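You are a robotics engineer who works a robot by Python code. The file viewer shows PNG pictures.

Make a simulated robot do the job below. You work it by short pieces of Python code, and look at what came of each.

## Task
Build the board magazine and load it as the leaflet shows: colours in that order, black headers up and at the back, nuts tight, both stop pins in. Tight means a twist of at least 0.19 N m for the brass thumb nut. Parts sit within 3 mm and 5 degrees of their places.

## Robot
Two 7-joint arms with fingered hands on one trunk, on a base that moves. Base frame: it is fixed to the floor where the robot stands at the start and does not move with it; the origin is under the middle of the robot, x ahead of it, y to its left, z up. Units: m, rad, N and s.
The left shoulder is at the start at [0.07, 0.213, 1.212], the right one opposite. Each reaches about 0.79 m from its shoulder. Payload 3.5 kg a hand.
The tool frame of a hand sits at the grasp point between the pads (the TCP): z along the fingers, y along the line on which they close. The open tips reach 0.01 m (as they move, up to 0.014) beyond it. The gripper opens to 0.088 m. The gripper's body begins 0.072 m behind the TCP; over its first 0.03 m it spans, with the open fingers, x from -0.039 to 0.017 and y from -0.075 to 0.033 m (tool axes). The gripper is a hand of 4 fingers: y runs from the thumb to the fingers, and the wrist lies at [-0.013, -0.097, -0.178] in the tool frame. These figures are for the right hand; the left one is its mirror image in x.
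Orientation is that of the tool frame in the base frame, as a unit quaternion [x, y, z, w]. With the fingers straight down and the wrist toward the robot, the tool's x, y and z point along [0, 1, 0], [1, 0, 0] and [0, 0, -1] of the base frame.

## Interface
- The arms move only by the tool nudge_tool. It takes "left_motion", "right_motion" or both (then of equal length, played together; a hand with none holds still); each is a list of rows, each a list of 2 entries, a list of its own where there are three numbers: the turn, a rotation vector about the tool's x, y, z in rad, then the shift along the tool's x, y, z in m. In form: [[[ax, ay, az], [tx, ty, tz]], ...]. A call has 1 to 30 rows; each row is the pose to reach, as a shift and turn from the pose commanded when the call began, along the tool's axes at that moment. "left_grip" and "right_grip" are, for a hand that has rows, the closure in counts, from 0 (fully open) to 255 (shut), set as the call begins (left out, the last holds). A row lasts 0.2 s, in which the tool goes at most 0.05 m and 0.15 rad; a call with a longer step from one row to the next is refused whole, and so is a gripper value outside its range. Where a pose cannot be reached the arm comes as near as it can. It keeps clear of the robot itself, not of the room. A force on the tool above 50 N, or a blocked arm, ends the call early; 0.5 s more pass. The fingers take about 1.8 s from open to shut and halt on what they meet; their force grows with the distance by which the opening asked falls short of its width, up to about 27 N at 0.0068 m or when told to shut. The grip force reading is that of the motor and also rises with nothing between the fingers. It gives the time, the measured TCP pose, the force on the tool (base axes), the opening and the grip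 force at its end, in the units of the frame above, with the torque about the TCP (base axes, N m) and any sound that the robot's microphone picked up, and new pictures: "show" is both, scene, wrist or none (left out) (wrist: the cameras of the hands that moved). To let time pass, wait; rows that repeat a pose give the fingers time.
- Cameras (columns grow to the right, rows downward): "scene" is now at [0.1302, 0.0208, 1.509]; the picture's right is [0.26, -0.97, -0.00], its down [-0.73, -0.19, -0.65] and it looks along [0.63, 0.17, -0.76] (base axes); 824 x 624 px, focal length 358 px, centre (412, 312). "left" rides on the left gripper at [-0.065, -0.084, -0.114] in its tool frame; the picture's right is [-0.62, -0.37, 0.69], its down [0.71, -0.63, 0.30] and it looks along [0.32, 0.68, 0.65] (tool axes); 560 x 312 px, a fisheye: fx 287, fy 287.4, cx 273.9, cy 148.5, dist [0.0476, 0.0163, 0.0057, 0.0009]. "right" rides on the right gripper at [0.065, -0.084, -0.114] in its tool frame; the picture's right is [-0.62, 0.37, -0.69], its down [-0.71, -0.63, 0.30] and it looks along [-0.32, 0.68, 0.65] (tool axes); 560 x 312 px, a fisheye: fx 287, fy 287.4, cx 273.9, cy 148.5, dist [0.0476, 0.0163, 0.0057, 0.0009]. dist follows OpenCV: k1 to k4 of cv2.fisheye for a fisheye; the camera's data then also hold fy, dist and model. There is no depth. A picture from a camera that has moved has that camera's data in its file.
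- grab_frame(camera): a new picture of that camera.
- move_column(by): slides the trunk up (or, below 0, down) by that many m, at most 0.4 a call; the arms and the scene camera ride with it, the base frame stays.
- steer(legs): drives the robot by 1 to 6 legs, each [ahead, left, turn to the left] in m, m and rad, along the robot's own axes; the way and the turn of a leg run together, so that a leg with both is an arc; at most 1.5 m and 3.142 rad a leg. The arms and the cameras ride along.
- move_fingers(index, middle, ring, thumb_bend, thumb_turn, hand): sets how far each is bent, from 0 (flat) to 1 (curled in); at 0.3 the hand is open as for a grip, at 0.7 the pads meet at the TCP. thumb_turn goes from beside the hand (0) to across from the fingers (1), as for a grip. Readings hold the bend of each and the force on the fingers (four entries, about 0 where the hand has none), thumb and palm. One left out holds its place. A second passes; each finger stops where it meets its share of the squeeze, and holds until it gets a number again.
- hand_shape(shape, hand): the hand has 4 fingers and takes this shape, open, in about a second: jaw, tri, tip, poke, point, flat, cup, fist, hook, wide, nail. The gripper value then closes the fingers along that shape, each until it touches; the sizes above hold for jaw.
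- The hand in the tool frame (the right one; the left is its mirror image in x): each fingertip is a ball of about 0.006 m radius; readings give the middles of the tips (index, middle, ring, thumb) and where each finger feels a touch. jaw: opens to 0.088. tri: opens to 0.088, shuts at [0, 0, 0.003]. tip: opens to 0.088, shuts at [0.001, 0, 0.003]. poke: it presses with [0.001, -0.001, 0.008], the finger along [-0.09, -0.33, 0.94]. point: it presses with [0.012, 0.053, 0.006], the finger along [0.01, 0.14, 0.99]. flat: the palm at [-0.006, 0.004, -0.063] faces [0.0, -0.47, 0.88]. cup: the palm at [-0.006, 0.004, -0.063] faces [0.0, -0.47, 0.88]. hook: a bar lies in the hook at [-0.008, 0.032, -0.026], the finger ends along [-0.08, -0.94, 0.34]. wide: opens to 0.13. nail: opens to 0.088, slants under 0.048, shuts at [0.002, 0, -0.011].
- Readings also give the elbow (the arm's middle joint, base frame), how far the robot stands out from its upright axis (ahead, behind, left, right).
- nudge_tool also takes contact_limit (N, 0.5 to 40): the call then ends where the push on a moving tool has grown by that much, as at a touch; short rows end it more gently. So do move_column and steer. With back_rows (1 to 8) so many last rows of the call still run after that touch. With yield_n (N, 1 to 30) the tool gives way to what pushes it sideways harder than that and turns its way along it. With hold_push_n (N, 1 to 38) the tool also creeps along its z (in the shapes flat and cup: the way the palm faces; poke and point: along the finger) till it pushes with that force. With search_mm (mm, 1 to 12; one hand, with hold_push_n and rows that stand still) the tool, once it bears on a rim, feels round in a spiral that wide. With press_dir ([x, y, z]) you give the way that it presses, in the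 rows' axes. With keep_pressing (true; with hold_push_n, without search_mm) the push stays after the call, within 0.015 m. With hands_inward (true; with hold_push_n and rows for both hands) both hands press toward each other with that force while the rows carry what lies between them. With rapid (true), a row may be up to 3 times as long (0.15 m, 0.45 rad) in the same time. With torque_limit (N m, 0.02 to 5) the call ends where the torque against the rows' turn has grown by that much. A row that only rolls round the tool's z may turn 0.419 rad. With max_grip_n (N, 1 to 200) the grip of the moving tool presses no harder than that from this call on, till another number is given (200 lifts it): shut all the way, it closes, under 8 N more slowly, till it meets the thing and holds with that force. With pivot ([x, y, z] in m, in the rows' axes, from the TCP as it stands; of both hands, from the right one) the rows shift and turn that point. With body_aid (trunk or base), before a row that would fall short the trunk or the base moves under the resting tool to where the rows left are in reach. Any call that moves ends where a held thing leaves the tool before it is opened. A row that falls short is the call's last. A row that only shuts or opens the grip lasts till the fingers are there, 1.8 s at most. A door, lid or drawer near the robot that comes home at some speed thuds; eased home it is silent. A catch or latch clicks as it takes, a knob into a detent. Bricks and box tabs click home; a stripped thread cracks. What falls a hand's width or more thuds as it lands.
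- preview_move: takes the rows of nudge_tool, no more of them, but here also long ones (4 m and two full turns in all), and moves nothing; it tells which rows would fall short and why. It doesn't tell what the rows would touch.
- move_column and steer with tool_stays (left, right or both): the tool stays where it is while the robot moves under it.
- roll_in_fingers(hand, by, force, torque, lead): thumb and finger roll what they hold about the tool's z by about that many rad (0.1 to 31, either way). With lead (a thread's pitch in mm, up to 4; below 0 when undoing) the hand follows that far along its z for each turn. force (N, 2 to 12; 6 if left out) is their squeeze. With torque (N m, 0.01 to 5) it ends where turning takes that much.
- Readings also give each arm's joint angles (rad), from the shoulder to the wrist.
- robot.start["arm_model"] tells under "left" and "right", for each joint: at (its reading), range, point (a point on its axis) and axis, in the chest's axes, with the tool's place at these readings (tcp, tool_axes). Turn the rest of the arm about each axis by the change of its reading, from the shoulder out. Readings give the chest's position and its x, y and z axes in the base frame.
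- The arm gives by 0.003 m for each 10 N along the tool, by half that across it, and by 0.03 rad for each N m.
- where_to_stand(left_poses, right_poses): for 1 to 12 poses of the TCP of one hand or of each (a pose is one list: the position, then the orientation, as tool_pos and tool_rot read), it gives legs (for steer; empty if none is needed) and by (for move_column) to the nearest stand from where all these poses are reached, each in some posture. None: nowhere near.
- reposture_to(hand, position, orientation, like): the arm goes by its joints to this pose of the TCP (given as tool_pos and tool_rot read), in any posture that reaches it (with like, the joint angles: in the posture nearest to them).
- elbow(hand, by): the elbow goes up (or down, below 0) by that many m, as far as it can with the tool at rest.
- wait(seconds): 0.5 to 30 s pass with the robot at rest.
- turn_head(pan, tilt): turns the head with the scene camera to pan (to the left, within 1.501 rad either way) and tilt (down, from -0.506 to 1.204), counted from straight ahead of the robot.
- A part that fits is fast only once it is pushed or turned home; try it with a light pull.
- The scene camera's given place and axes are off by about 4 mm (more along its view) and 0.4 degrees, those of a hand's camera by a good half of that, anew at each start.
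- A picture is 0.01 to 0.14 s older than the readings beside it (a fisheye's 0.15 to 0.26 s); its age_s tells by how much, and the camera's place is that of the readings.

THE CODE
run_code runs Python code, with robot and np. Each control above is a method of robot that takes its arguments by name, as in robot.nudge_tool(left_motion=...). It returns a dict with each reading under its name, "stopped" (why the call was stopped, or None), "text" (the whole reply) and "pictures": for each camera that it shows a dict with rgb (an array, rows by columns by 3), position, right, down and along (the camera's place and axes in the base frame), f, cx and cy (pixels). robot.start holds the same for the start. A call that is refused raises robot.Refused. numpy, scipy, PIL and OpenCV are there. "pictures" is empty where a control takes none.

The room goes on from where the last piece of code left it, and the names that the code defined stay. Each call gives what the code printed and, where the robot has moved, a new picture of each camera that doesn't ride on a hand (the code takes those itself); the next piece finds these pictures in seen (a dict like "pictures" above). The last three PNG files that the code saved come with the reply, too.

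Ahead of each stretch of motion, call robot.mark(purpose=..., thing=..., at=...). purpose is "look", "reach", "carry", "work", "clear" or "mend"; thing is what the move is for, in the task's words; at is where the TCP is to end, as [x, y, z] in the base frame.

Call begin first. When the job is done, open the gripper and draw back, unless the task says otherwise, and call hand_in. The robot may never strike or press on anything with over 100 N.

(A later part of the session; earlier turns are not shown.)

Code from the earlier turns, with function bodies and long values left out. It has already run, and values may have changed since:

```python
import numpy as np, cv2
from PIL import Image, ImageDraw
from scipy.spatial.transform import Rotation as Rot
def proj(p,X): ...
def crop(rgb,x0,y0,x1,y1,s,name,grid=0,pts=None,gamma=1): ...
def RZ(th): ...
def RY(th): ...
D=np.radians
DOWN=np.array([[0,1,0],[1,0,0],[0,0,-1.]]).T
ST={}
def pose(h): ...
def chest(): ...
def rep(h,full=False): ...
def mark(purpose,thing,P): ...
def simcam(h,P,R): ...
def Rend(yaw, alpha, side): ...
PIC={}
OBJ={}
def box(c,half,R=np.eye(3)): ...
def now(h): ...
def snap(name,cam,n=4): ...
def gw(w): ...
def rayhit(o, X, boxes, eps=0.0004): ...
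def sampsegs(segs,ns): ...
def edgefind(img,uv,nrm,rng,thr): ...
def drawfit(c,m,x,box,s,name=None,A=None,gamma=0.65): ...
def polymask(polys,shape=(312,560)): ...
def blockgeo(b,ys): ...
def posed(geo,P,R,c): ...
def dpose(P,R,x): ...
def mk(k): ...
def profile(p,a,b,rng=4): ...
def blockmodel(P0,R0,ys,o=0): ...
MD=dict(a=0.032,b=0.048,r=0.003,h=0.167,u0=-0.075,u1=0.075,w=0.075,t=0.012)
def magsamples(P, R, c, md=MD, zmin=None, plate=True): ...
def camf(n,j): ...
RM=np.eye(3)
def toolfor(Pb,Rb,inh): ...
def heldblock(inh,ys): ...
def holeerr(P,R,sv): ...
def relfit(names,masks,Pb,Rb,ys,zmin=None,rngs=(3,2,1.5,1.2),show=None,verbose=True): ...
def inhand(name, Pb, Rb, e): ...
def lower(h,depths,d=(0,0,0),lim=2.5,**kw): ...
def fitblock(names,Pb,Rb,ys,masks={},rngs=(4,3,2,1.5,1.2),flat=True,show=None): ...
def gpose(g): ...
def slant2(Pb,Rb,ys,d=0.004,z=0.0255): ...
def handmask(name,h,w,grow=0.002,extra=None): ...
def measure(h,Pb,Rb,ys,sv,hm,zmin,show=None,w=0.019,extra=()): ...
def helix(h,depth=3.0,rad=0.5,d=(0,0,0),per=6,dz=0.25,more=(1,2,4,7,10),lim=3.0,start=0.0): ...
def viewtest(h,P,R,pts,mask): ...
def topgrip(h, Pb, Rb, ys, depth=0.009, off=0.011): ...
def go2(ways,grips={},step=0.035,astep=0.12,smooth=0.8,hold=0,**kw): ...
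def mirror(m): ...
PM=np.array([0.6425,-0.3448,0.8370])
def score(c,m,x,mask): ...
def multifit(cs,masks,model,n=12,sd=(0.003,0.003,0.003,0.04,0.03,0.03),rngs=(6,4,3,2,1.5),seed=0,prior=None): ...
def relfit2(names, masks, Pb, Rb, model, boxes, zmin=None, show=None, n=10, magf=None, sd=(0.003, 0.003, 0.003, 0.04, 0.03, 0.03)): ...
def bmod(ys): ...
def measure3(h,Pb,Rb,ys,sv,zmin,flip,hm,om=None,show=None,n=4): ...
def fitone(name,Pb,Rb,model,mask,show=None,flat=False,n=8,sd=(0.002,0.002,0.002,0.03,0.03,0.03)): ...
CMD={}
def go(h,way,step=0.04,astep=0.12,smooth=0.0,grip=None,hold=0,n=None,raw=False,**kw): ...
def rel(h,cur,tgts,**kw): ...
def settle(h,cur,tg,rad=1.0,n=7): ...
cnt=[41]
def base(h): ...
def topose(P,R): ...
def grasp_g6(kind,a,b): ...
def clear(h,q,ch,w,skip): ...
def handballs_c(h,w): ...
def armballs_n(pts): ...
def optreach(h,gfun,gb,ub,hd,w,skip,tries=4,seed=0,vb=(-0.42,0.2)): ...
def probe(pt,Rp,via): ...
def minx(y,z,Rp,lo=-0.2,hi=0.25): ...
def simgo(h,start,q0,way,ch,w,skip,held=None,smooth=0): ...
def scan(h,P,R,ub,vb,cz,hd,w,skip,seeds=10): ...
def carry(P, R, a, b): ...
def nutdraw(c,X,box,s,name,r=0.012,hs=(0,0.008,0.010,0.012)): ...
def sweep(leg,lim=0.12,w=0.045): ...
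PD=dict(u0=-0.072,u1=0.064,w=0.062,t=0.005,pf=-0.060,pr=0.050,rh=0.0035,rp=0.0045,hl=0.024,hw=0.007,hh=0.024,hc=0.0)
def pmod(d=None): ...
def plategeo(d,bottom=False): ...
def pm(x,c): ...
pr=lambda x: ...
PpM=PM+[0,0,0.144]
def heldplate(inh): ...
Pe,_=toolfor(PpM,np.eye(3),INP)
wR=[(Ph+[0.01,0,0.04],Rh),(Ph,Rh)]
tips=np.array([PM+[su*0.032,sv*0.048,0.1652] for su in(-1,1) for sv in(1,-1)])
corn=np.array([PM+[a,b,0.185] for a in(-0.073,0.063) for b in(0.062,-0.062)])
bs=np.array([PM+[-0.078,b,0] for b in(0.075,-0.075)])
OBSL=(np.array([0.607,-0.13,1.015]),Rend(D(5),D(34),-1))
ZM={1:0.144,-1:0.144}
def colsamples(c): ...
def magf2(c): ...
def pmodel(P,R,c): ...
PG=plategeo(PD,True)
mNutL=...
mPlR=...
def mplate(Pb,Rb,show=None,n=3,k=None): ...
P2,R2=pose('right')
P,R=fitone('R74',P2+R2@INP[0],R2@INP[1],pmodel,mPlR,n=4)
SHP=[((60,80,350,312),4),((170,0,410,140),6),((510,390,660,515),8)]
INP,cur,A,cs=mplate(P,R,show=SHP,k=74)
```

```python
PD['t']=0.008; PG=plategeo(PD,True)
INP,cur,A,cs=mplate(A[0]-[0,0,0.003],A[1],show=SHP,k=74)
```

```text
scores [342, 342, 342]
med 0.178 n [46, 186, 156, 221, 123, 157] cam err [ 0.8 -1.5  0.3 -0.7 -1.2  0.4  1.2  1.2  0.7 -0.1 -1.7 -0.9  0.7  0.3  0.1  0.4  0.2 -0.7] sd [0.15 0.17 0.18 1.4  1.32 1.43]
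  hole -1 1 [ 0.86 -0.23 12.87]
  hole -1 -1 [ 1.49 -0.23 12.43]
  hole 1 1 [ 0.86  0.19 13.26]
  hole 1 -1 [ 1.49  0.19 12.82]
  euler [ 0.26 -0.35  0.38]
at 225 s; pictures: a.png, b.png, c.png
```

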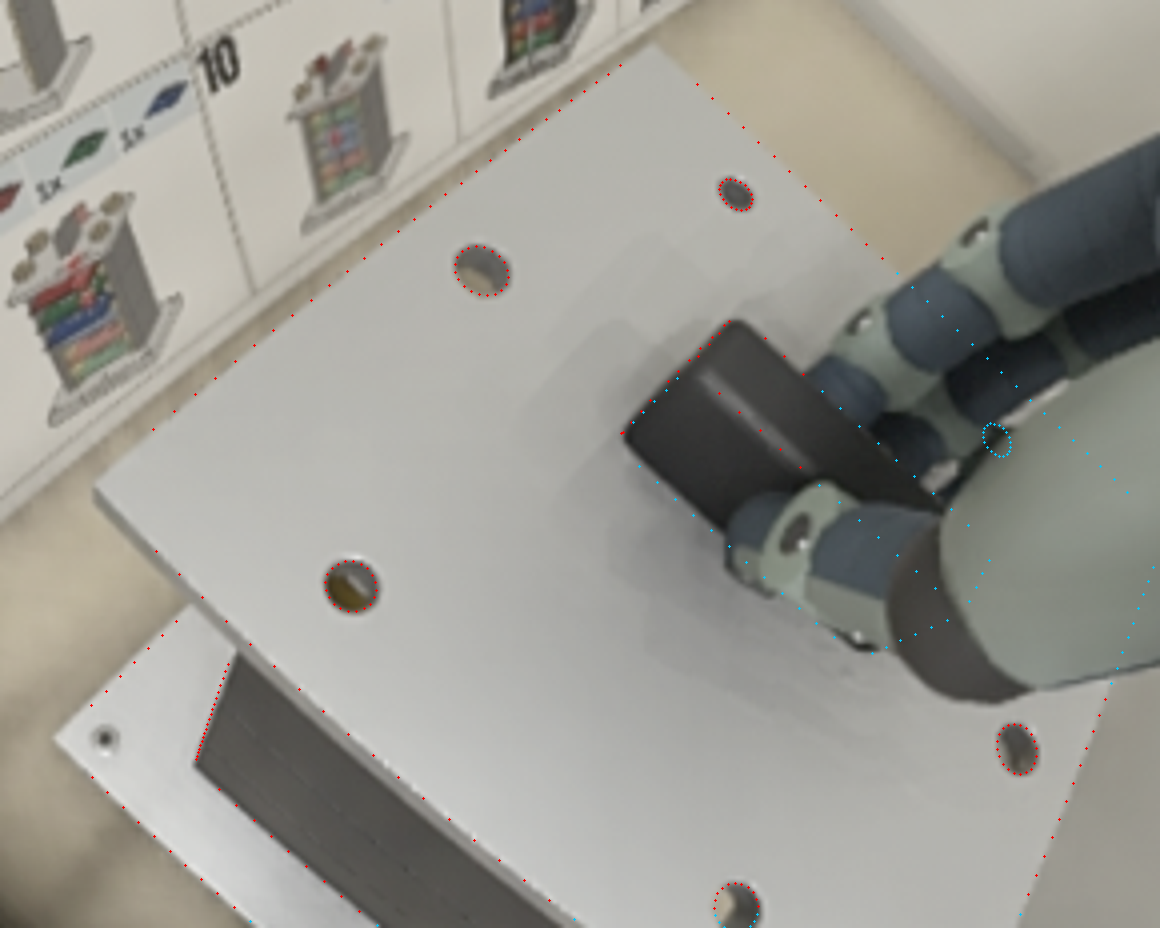

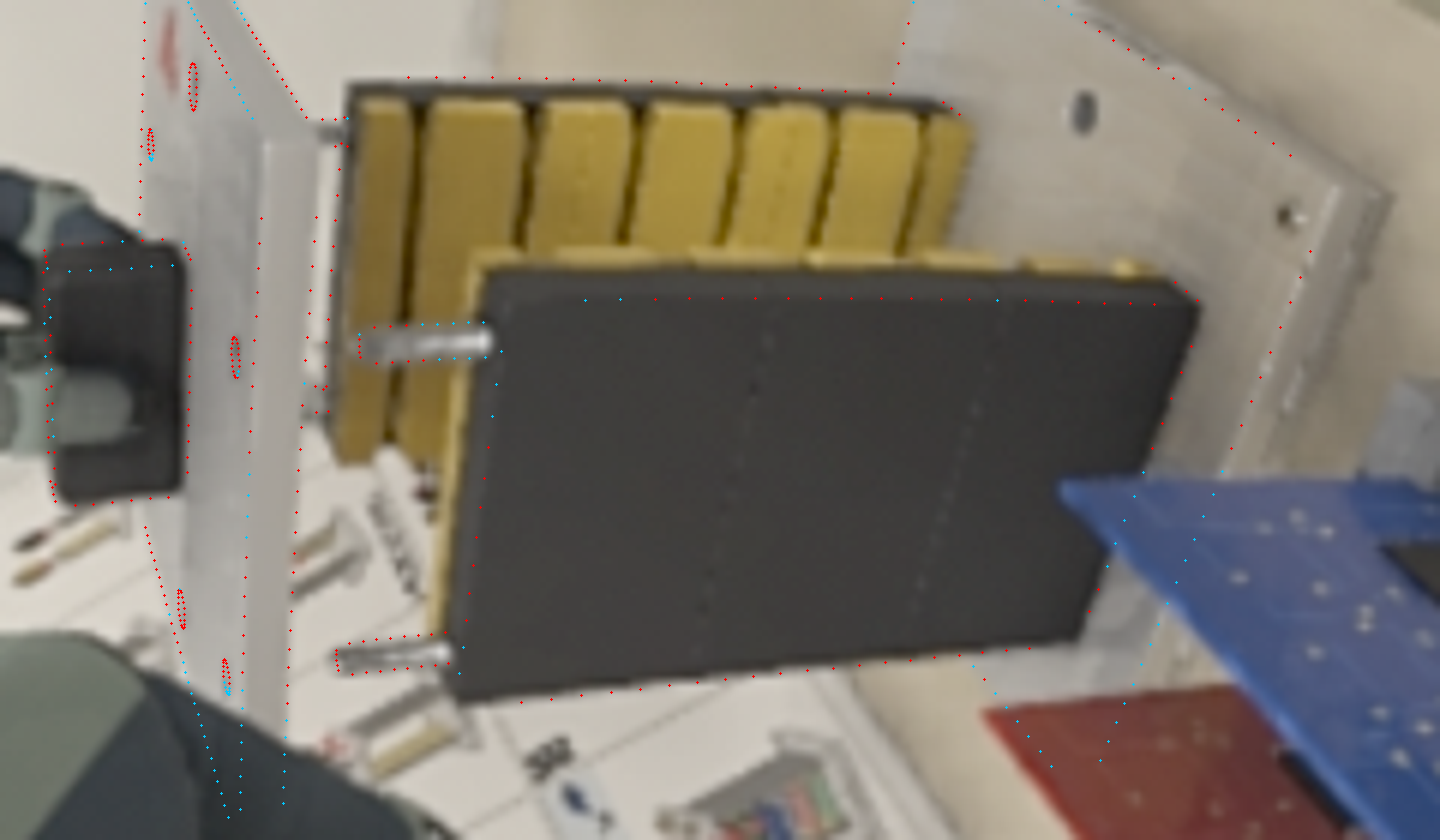

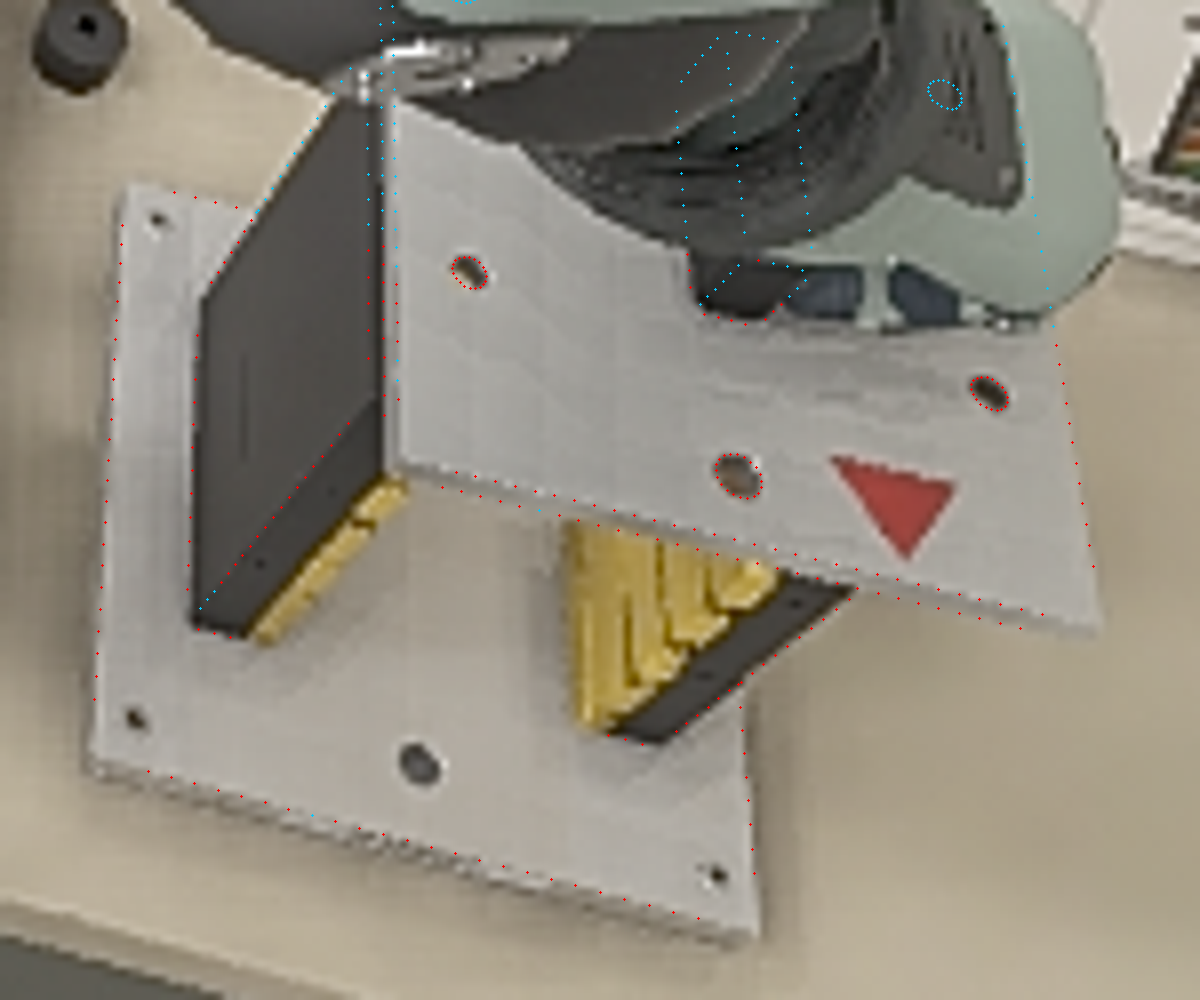

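```python
tg=toolfor(PM+[0,0,0.1652+0.0022],np.eye(3),INP)
rel('right',cur,[tg],step=0.004,astep=0.03,raw=True,hold=1); rep('right'); print(ST['right_finger forces'])
INP,cur,A,cs=mplate(PM+[0,0,0.1674],np.eye(3),show=[((125,205,175,250),18),((170,0,410,140),6),((510,390,660,515),8)])
```

```text
right P [ 0.6397 -0.3441  1.0282] z [ 0.238 -0.013 -0.971] y [ 0.106 -0.994  0.039] F [ 0.4 -0.1 -4.1] T [-0.01 -0.03  0.01] w 0.0094 gf 26.6
   q [2.288, -0.112, 0.525, 2.077, 1.061, -0.152, 1.749] elbow [ 0.493 -0.298  1.444] chest [ 0.191  -0.1348  1.2717] stopped None t 226.0
[14.1, 6.3, 4.2, 0.1, 24.6, 0.0]
scores [308, 308, 308]
med 0.162 n [45, 186, 112, 231, 107, 155] cam err [ 0.6 -0.8  0.6  0.9 -0.7 -1.4  1.3  1.6  0.6 -0.6 -2.5 -0.4  1.   0.3 -0.3 -0.2  0.6  0.2] sd [0.15 0.18 0.31 1.35 1.4  1.4 ]
  hole -1 1 [ 0.   -1.05  0.93]
  hole -1 -1 [ 0.37 -1.04  1.23]
  hole 1 1 [ 0.   -0.8   0.91]
  hole 1 -1 [ 0.37 -0.8   1.21]
  euler [-0.18  0.02  0.22]
at 226 s; pictures: scene, a.png, b.png, c.png
```

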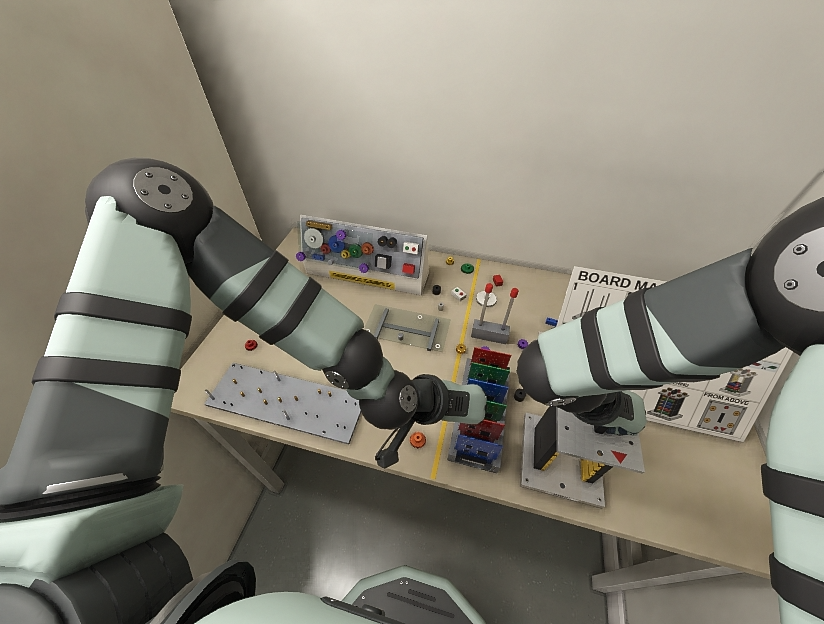

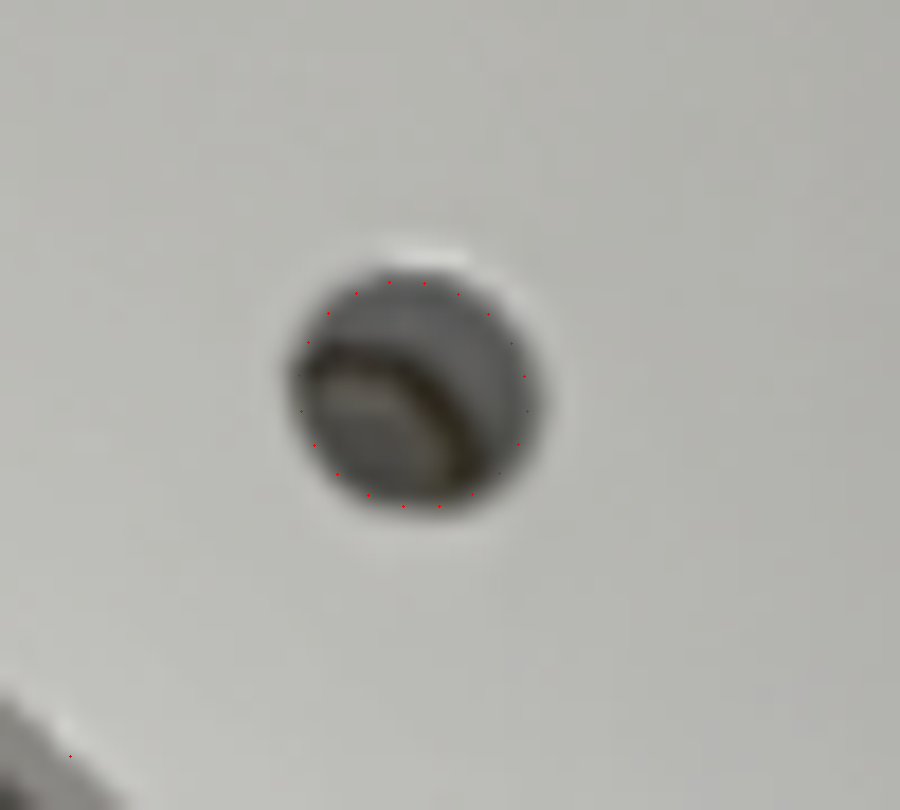

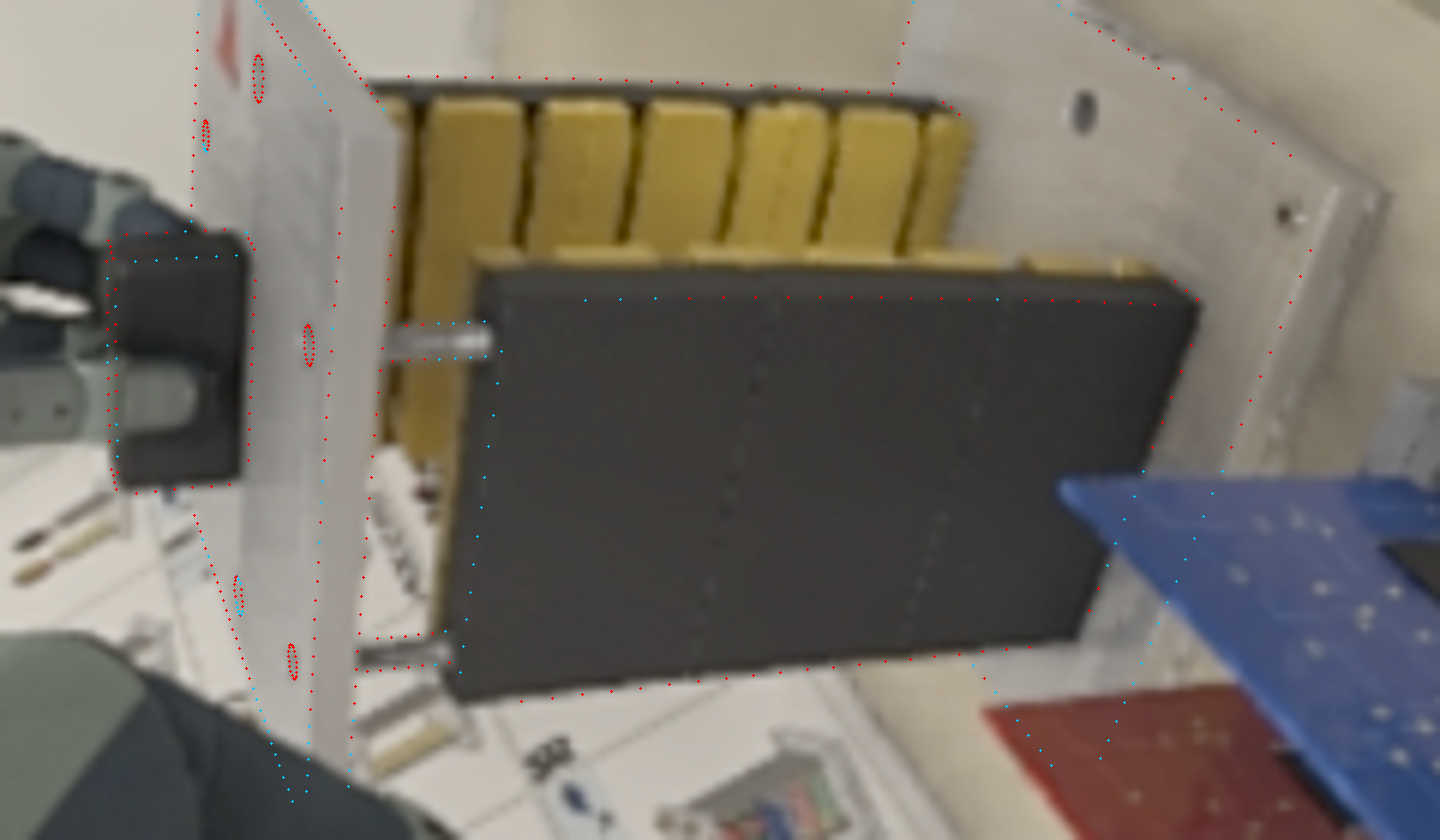

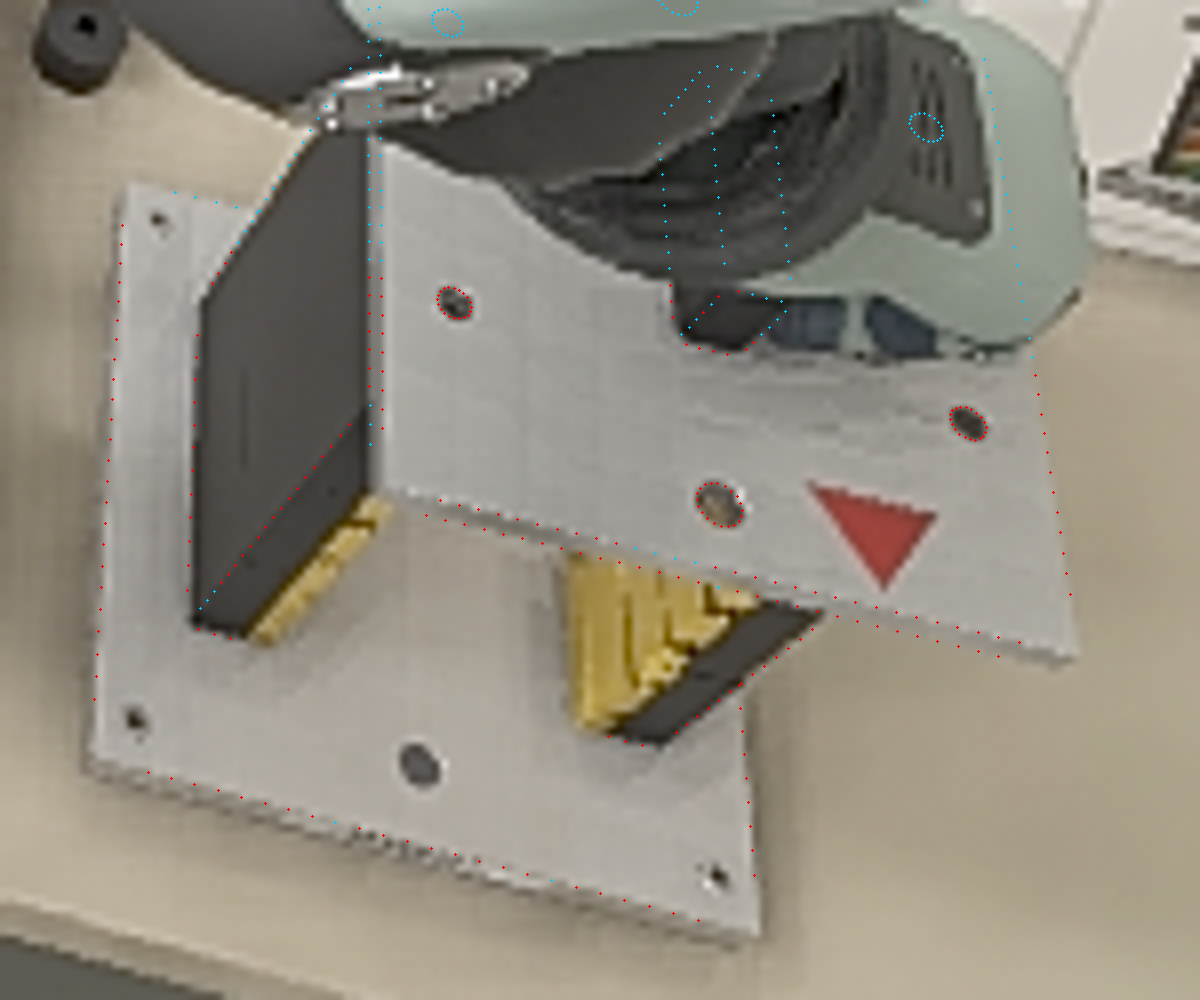

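```python
def holeview(c,A,name):
    th=np.linspace(0,2*np.pi,36,endpoint=False); circ=lambda r:np.c_[r*np.cos(th),r*np.sin(th),0*th]; ims=[]
    for su,sv in((1,1),(-1,1)):
        ctr=A[0]+A[1]@[su*0.032,sv*0.048,0]; u,v=proj(c,ctr+[0,0,0.006]); bx=(int(u)-13,min(int(v)-13,312-26),int(u)+13,min(int(v)+13,312)); s=24; im=crop(c['rgb'],*bx,s,None,gamma=0.55); d=ImageDraw.Draw(im)
        for X,col in((ctr+circ(0.0034)+[0,0,0.008],(255,0,0)),(ctr+circ(0.0034),(0,255,0)),(PM+[su*0.032,sv*0.048,MD['h']]+circ(0.0029),(0,200,255))):
            for a,b in (proj(c,X)-[bx[0]-.5,bx[1]-.5])*s: d.ellipse([a-1.5,b-1.5,a+1.5,b+1.5],fill=col)
        ims.append(np.array(im))
    Image.fromarray(np.hstack(ims)).save(name)
holeview(cs[0],A,'a.png')
tg=toolfor(PM+[0,0,0.1652+0.0013],np.eye(3),INP)
rel('right',cur,[tg],step=0.004,astep=0.03,raw=True,hold=1); rep('right')
INP,cur,A,cs=mplate(PM+[0,0,0.1665],np.eye(3)); holeview(cs[0],A,'b.png')
```

```text
right P [ 0.6407 -0.343   1.0292] z [ 0.239 -0.011 -0.971] y [ 0.106 -0.994  0.037] F [-0.6  0.4 -3.6] T [-0.03  0.01  0.01] w 0.0094 gf 26.6
   q [2.288, -0.113, 0.527, 2.073, 1.061, -0.155, 1.749] elbow [ 0.492 -0.3    1.444] chest [ 0.1911 -0.1347  1.2717] stopped None t 226.5
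scores [345, 345, 345]
med 0.188 n [45, 182, 119, 239, 111, 156] cam err [ 1.4 -1.1 -0.7 -2.7 -0.3 -1.7  0.8  1.5  0.3 -1.1 -2.7 -1.   0.2 -0.2  0.6  0.9 -0.2 -0.4] sd [0.15 0.19 0.32 1.44 1.49 1.45]
  hole -1 1 [ 0.15 -0.79  0.94]
  hole -1 -1 [ 0.47 -0.79  1.22]
  hole 1 1 [ 0.15 -0.58  0.95]
  hole 1 -1 [ 0.46 -0.58  1.23]
  euler [-0.17 -0.01  0.19]
at 227 s; pictures: scene, a.png, b.png
```

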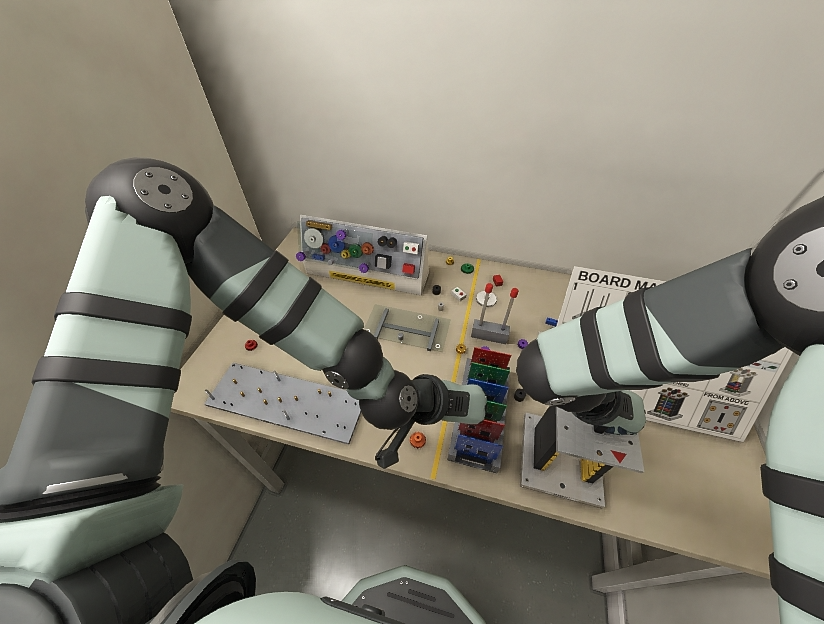

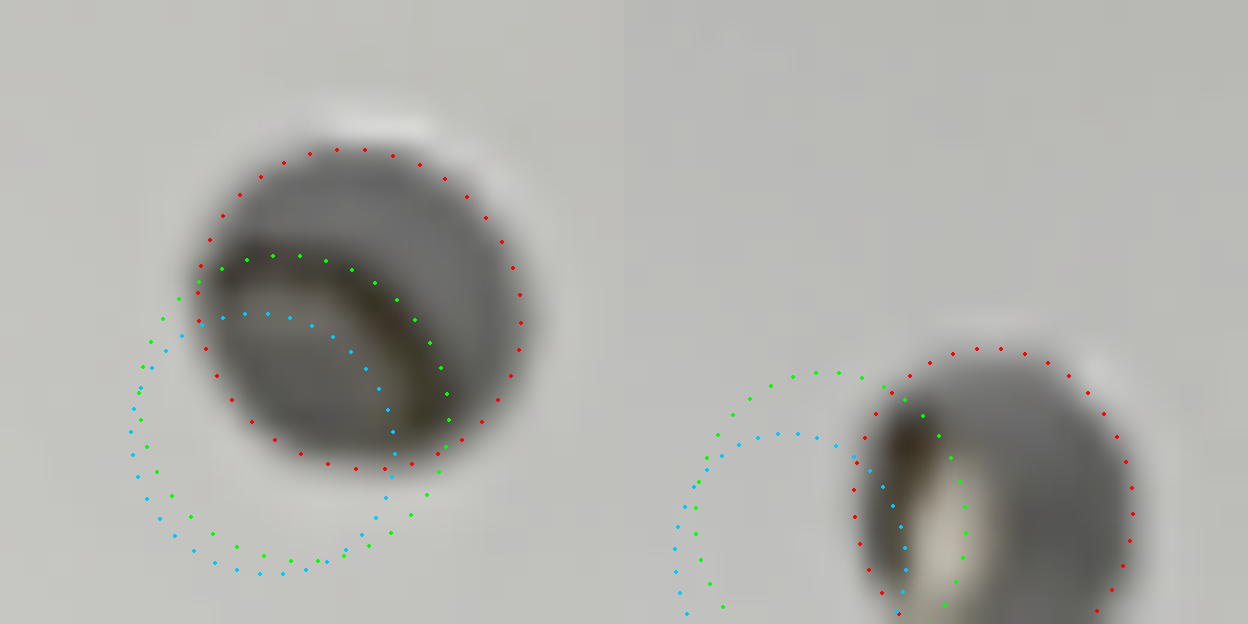

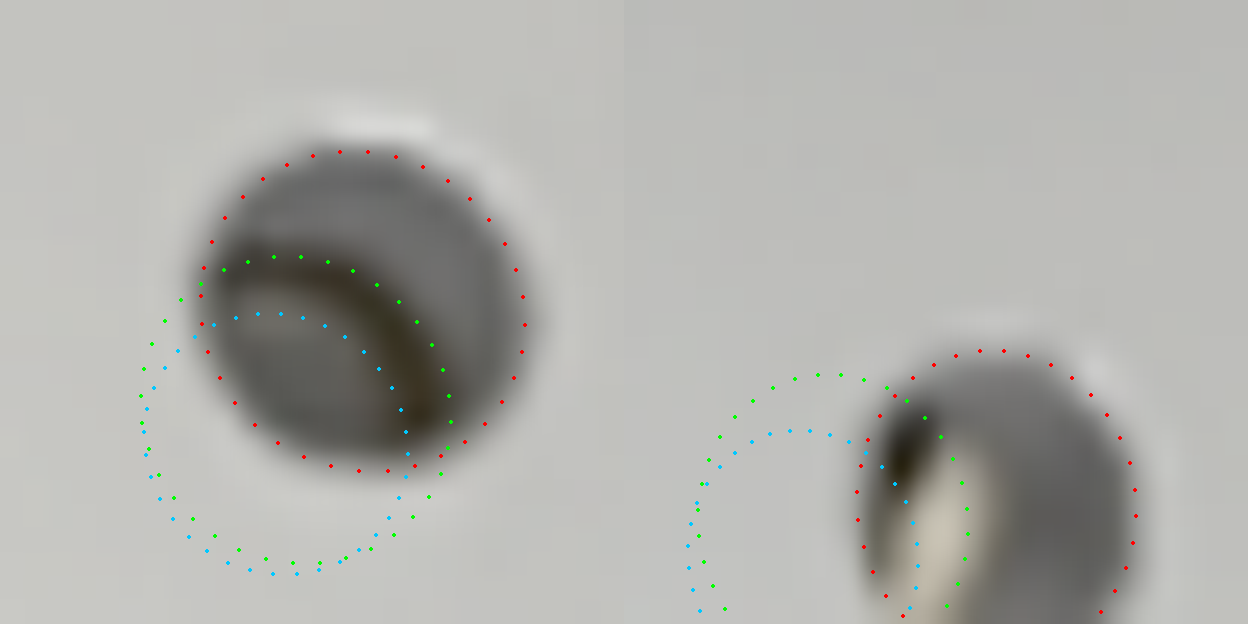

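```python
d=helix('right',depth=3.0,rad=0.45,d=(-0.0001,0.0006,0),start=0.0,more=(1,2,4,7),lim=3.0); print(ST['right_finger forces'])
```

```text
right P [ 0.6401 -0.3414  1.0175] z [ 0.238 -0.014 -0.971] y [ 0.098 -0.994  0.038] F [ 1.5 -0.6 -5.3] T [-0.02 -0.03 -0.01] w 0.0085 gf 27.0
   q [2.257, -0.126, 0.52, 2.059, 1.059, -0.145, 1.768] elbow [ 0.497 -0.296  1.435] chest [ 0.1913 -0.1348  1.2717] stopped None t 230.4
moved [-0.3037  0.6636 -9.602 ]
[14.8, 5.2, 4.3, 0.0, 24.0, 0.1]
at 230 s; pictures: scene
```

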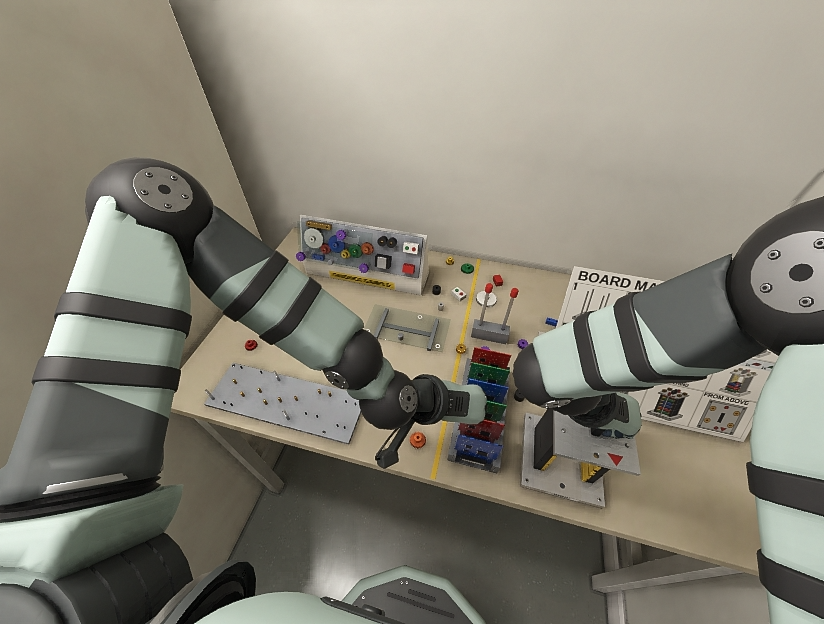

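```python
d=lower('right',[2,4,6,8,10,11.5,12.5,13.5,14.5,15.5],lim=6)
INP,cur,A,cs=mplate(PpM,np.eye(3),show=[((60,80,350,312),4),((200,0,440,140),6),((510,390,660,515),8)]); print(A[0]-PM)
```

```text
right P [ 0.6395 -0.3413  1.0061] z [ 0.238 -0.014 -0.971] y [ 0.098 -0.994  0.038] F [ 2.3 -0.3 -1.9] T [ 0.   -0.05 -0.1 ] w 0.0081 gf 27.7
   q [2.22, -0.134, 0.506, 2.047, 1.054, -0.122, 1.784] elbow [ 0.503 -0.294  1.426] chest [ 0.1913 -0.1345  1.2716] stopped stopped in row 10 (right hand): the force on the tool changed by as much as was asked; the commanded pose now lies on the row's line, as far along as the tool got t 233.1
moved [ -0.2499   0.5433 -13.325 ]
scores [283, 283, 283]
med 0.184 n [68, 168, 122, 231, 108, 147] cam err [ 1.4 -2.   0.5 -0.1  0.   1.   1.1  1.   0.1 -0.2 -2.3 -0.9  0.3  0.5 -0.5 -0.6 -0.1  0.8] sd [0.08 0.13 0.2  1.56 1.41 1.37]
  hole -1 1 [ -0.28  -0.04 -21.57]
  hole -1 -1 [  0.03  -0.04 -21.12]
  hole 1 1 [ -0.28   0.17 -21.4 ]
  hole 1 -1 [  0.03   0.17 -20.95]
  euler [-0.27 -0.15  0.19]
[-0.0001  0.0001  0.1439]
at 233 s; pictures: scene, a.png, b.png, c.png
```

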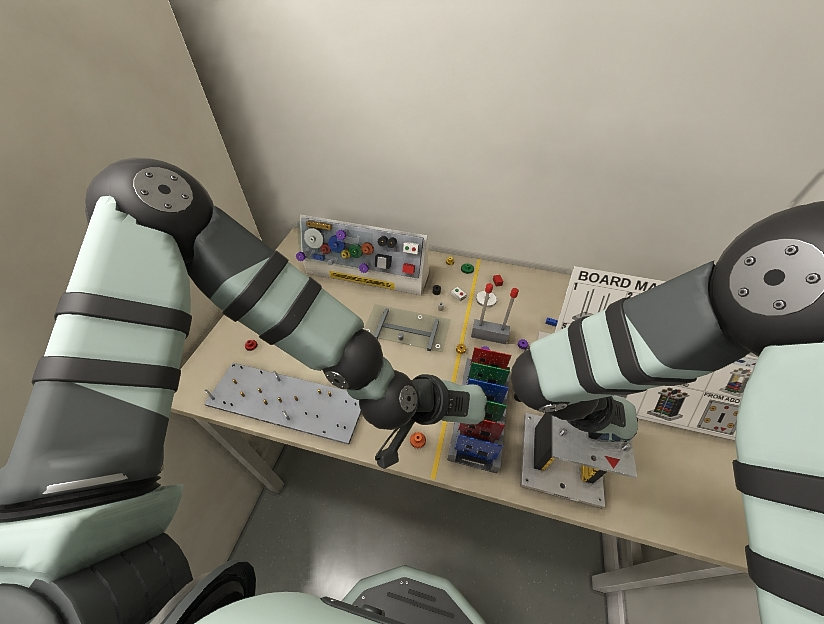

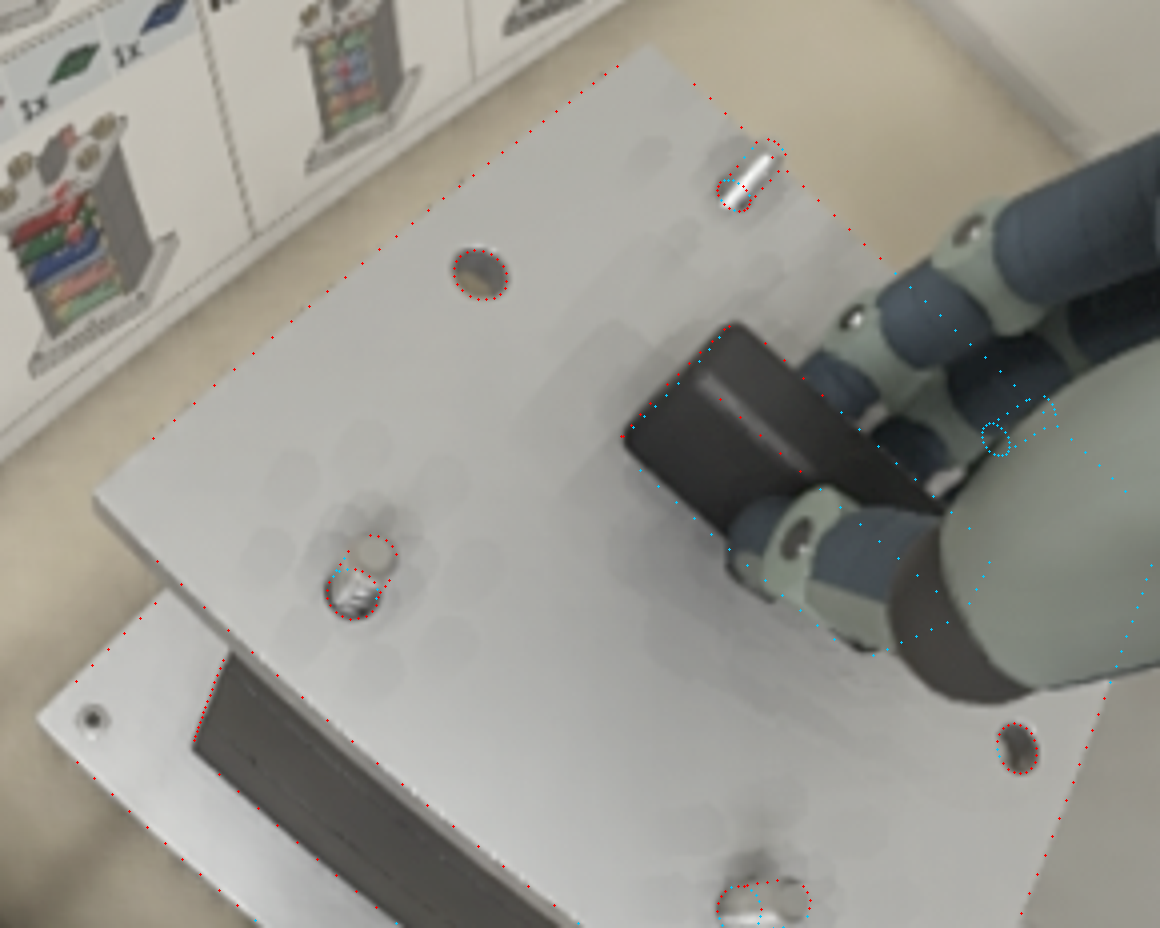

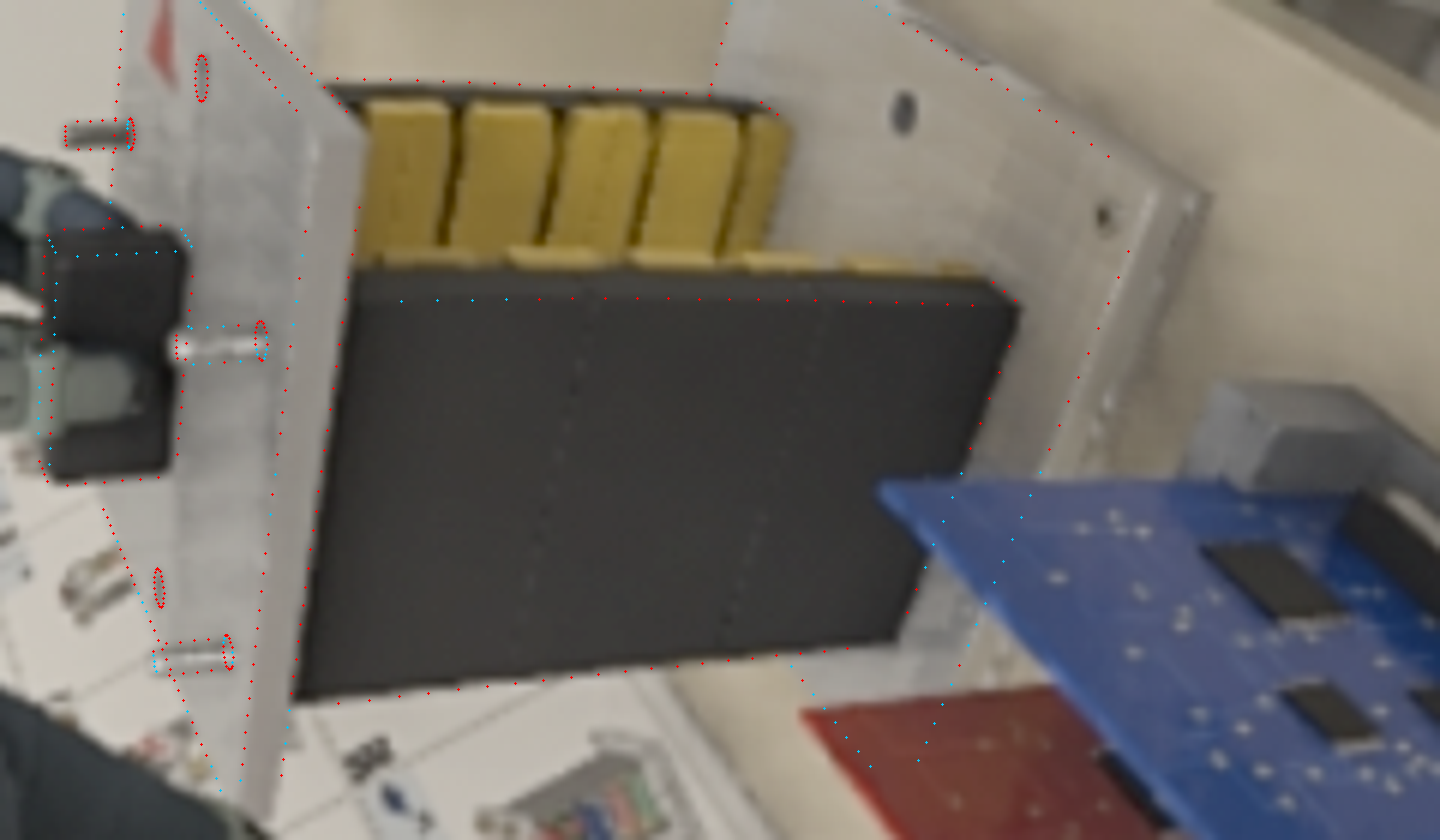

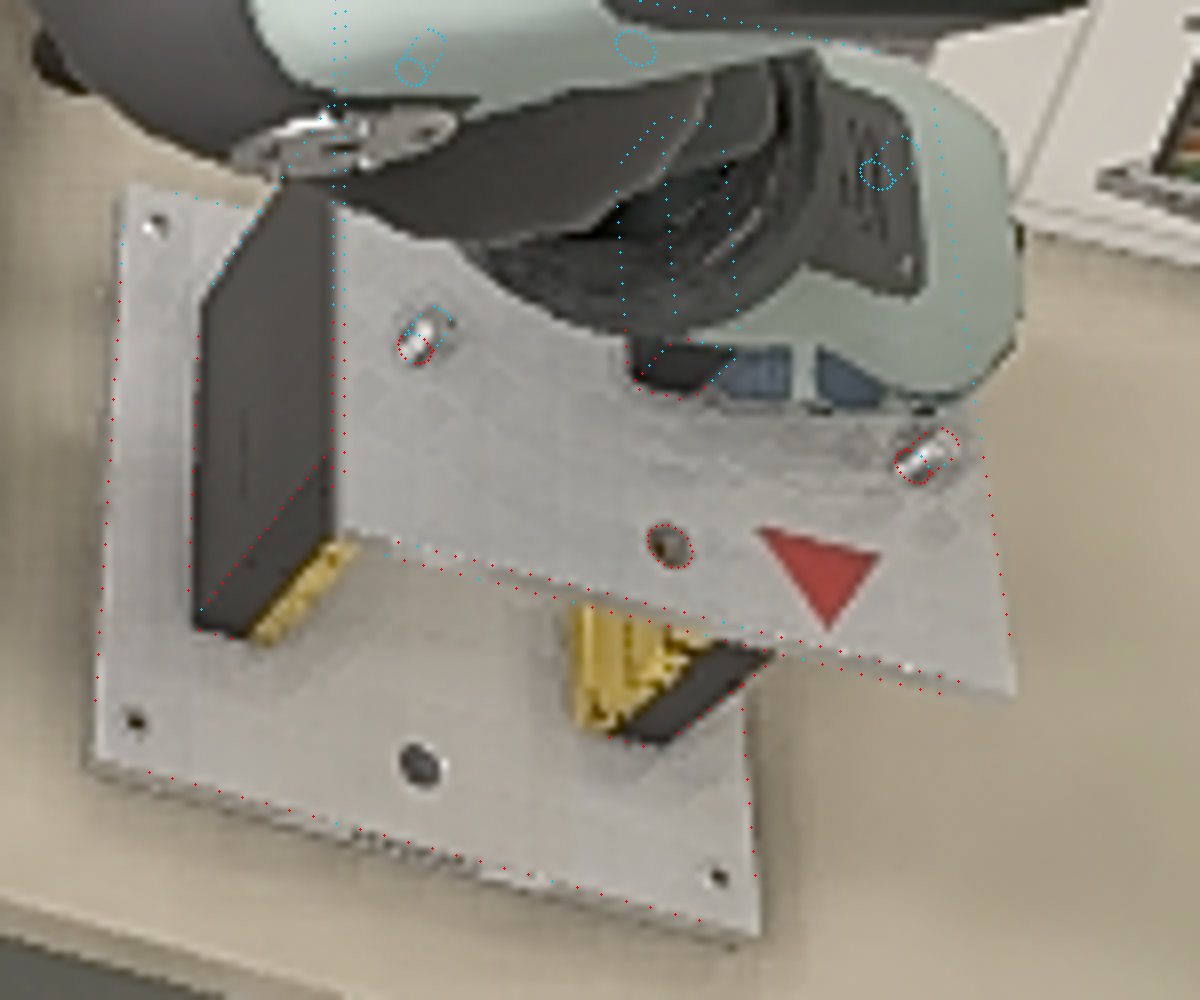

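```python
OBJ['tplate']=box(PM+[-0.005,0,0.148],[0.068,0.062,0.004]); OBJ['thandle']=box(PM+[-0.005,0,0.165],[0.0243,0.006,0.013])
ROD={'FL':(-0.032,0.048),'FR':(-0.032,-0.048),'BL':(0.032,0.048),'BR':(0.032,-0.048)}
def rodtop(k): return PM+RM@np.r_[ROD[k],MD['h']]
for k in ROD:
    for yaw in(-30,-50,-70):
        Rn=RZ(D(yaw))@DOWN; T=rodtop(k)
        q,me,mm,res,pts=simgo('left',pose('left'),ST['left_joint angles'],[(T+[0,0.04,0.06],Rn),(T+[0,0,0.02],Rn),(T+[0,0,-0.003],Rn)],chest(),0.025,['tplate']+['rod'+a for a in ROD]+['colL','colR'])
        q2,me2,mm2,_,_=simgo('left',(T,Rn),q,[(T,RZ(D(-45))@Rn)],chest(),0.025,list(OBJ))
        print(k,yaw,q.round(2),me,mm,'| turn',me2,mm2,res.get('thandle'))
for P_,yaw,al in(((0.61,-0.52,1.02),-5,34),((0.62,-0.51,1.03),0,30),((0.63,-0.51,1.02),5,35)):
    tg=(np.array(P_),Rend(D(yaw),D(al),1)); c=simcam('right',*tg); P,R=pose('right'); way=[(P+[0,0,0.06],R),(P+[0,-0.08,0.07],Rend(0,D(20),-1)@np.eye(3)),tg]
    way=[(P+[0,0,0.06],R),(P+[0.02,-0.10,0.07],RY(D(-15))@DOWN),tg]
    q,me,mm,res,_=simgo('right',(P,R),ST['right_joint angles'],way,chest(),0.04,['tplate','thandle'])
    print(P_,yaw,al,'cam',c['position'].round(3),q.round(2),me,mm,{k:v[:2] for k,v in res.items() if v[0]<0.05}); print('   tips',proj(c,tips).round().tolist())
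```

```text
FL -30 [ 1.96 -0.3   1.07  1.65  0.84  0.32 -0.13] 0.0001 0.1 | turn 0.0 0.14 (0.013, 1.0, [-0.01, 0.03, -0.02])
FL -50 [ 1.93 -0.17  1.03  1.68  0.58  0.25 -0.59] 0.0001 0.24 | turn 0.0 0.26 (0.007, 1.0, [-0.01, 0.03, -0.02])
FL -70 [ 1.9  -0.09  0.99  1.63  0.39  0.04 -1.  ] 0.0 0.26 | turn 0.0 0.22 (0.003, 1.0, [-0.01, 0.03, -0.02])
FR -30 [ 1.24 -0.35  1.81  1.21  1.17  0.91 -0.93] 0.029 0.05 | turn 0.0194 0.05 (0.019, 0.89, [0.02, 0.02, 0.0])
FR -50 [ 1.42 -0.35  1.63  1.16  1.02  0.52 -1.14] 0.0007 0.05 | turn 0.0038 0.05 (0.021, 0.88, [-0.0, -0.02, 0.0])
FR -70 [ 1.72 -0.35  1.19  1.2   0.61 -0.02 -1.12] 0.0002 0.05 | turn 0.0298 0.05 (0.017, 1.0, [-0.0, -0.02, -0.02])
BL -30 [ 1.87 -0.26  1.05  1.42  0.77  0.22 -0.37] 0.0001 0.14 | turn 0.0 0.17 (0.032, 0.94, [-0.0, 0.02, 0.0])
BL -50 [ 1.86 -0.16  1.01  1.43  0.54  0.09 -0.77] 0.0 0.25 | turn 0.0001 0.23 (0.023, 1.0, [-0.01, 0.03, -0.02])
BL -70 [ 1.83 -0.12  0.97  1.35  0.37 -0.15 -1.12] 0.0001 0.28 | turn 0.0001 0.12 (0.013, 1.0, [-0.01, 0.03, -0.02])
BR -30 [ 1.22 -0.35  1.9   1.01  0.97  0.88 -1.29] 0.0301 0.05 | turn 0.0232 0.05 (0.02, 0.89, [-0.0, -0.02, 0.0])
BR -50 [ 1.37 -0.35  1.73  0.91  0.94  0.46 -1.45] 0.0117 0.05 | turn 0.0323 0.05 (0.017, 0.88, [-0.0, -0.02, 0.0])
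BR -70 [ 1.5  -0.35  1.49  0.84  0.81 -0.01 -1.6 ] 0.0117 0.05 | turn 0.0651 0.05 (0.014, 1.0, [-0.0, -0.02, -0.02])
(0.61, -0.52, 1.02) -5 34 cam [ 0.487 -0.594  1.078] [ 2.78  0.98 -0.58  1.95 -0.39 -0.45 -2.51] 0.0002 0.05 {'rodFL': (0.03, 0.02), 'rodFR': (0.021, 0.02), 'rodBL': (0.038, 0.02), 'rodBR': (0.035, 0.02), 'colL': (0.036, 0.02), 'colR': (0.033, 0.02)}
   tips [[325.0, 31.0], [299.0, 74.0], [328.0, 80.0], [306.0, 130.0]]
(0.62, -0.51, 1.03) 0 30 cam [ 0.508 -0.594  1.096] [ 2.72  0.94 -0.46  1.88 -0.32 -0.58 -2.46] 0.0002 0.05 {'rodFL': (0.03, 0.02), 'rodFR': (0.021, 0.02), 'rodBL': (0.038, 0.02), 'rodBR': (0.035, 0.02), 'colL': (0.036, 0.02), 'colR': (0.032, 0.02)}
   tips [[314.0, 43.0], [284.0, 82.0], [320.0, 93.0], [295.0, 141.0]]
(0.63, -0.51, 1.02) 5 35 cam [ 0.52  -0.604  1.076] [ 2.65  1.01 -0.4   1.82 -0.33 -0.61 -2.59] 0.0002 0.05 {'rodFL': (0.03, 0.02), 'rodFR': (0.021, 0.02), 'rodBL': (0.038, 0.02), 'rodBR': (0.035, 0.02), 'colL': (0.036, 0.02), 'colR': (0.033, 0.02)}
   tips [[324.0, 48.0], [297.0, 80.0], [323.0, 100.0], [299.0, 143.0]]
at 233 s; pictures: none, as the robot has not moved
```

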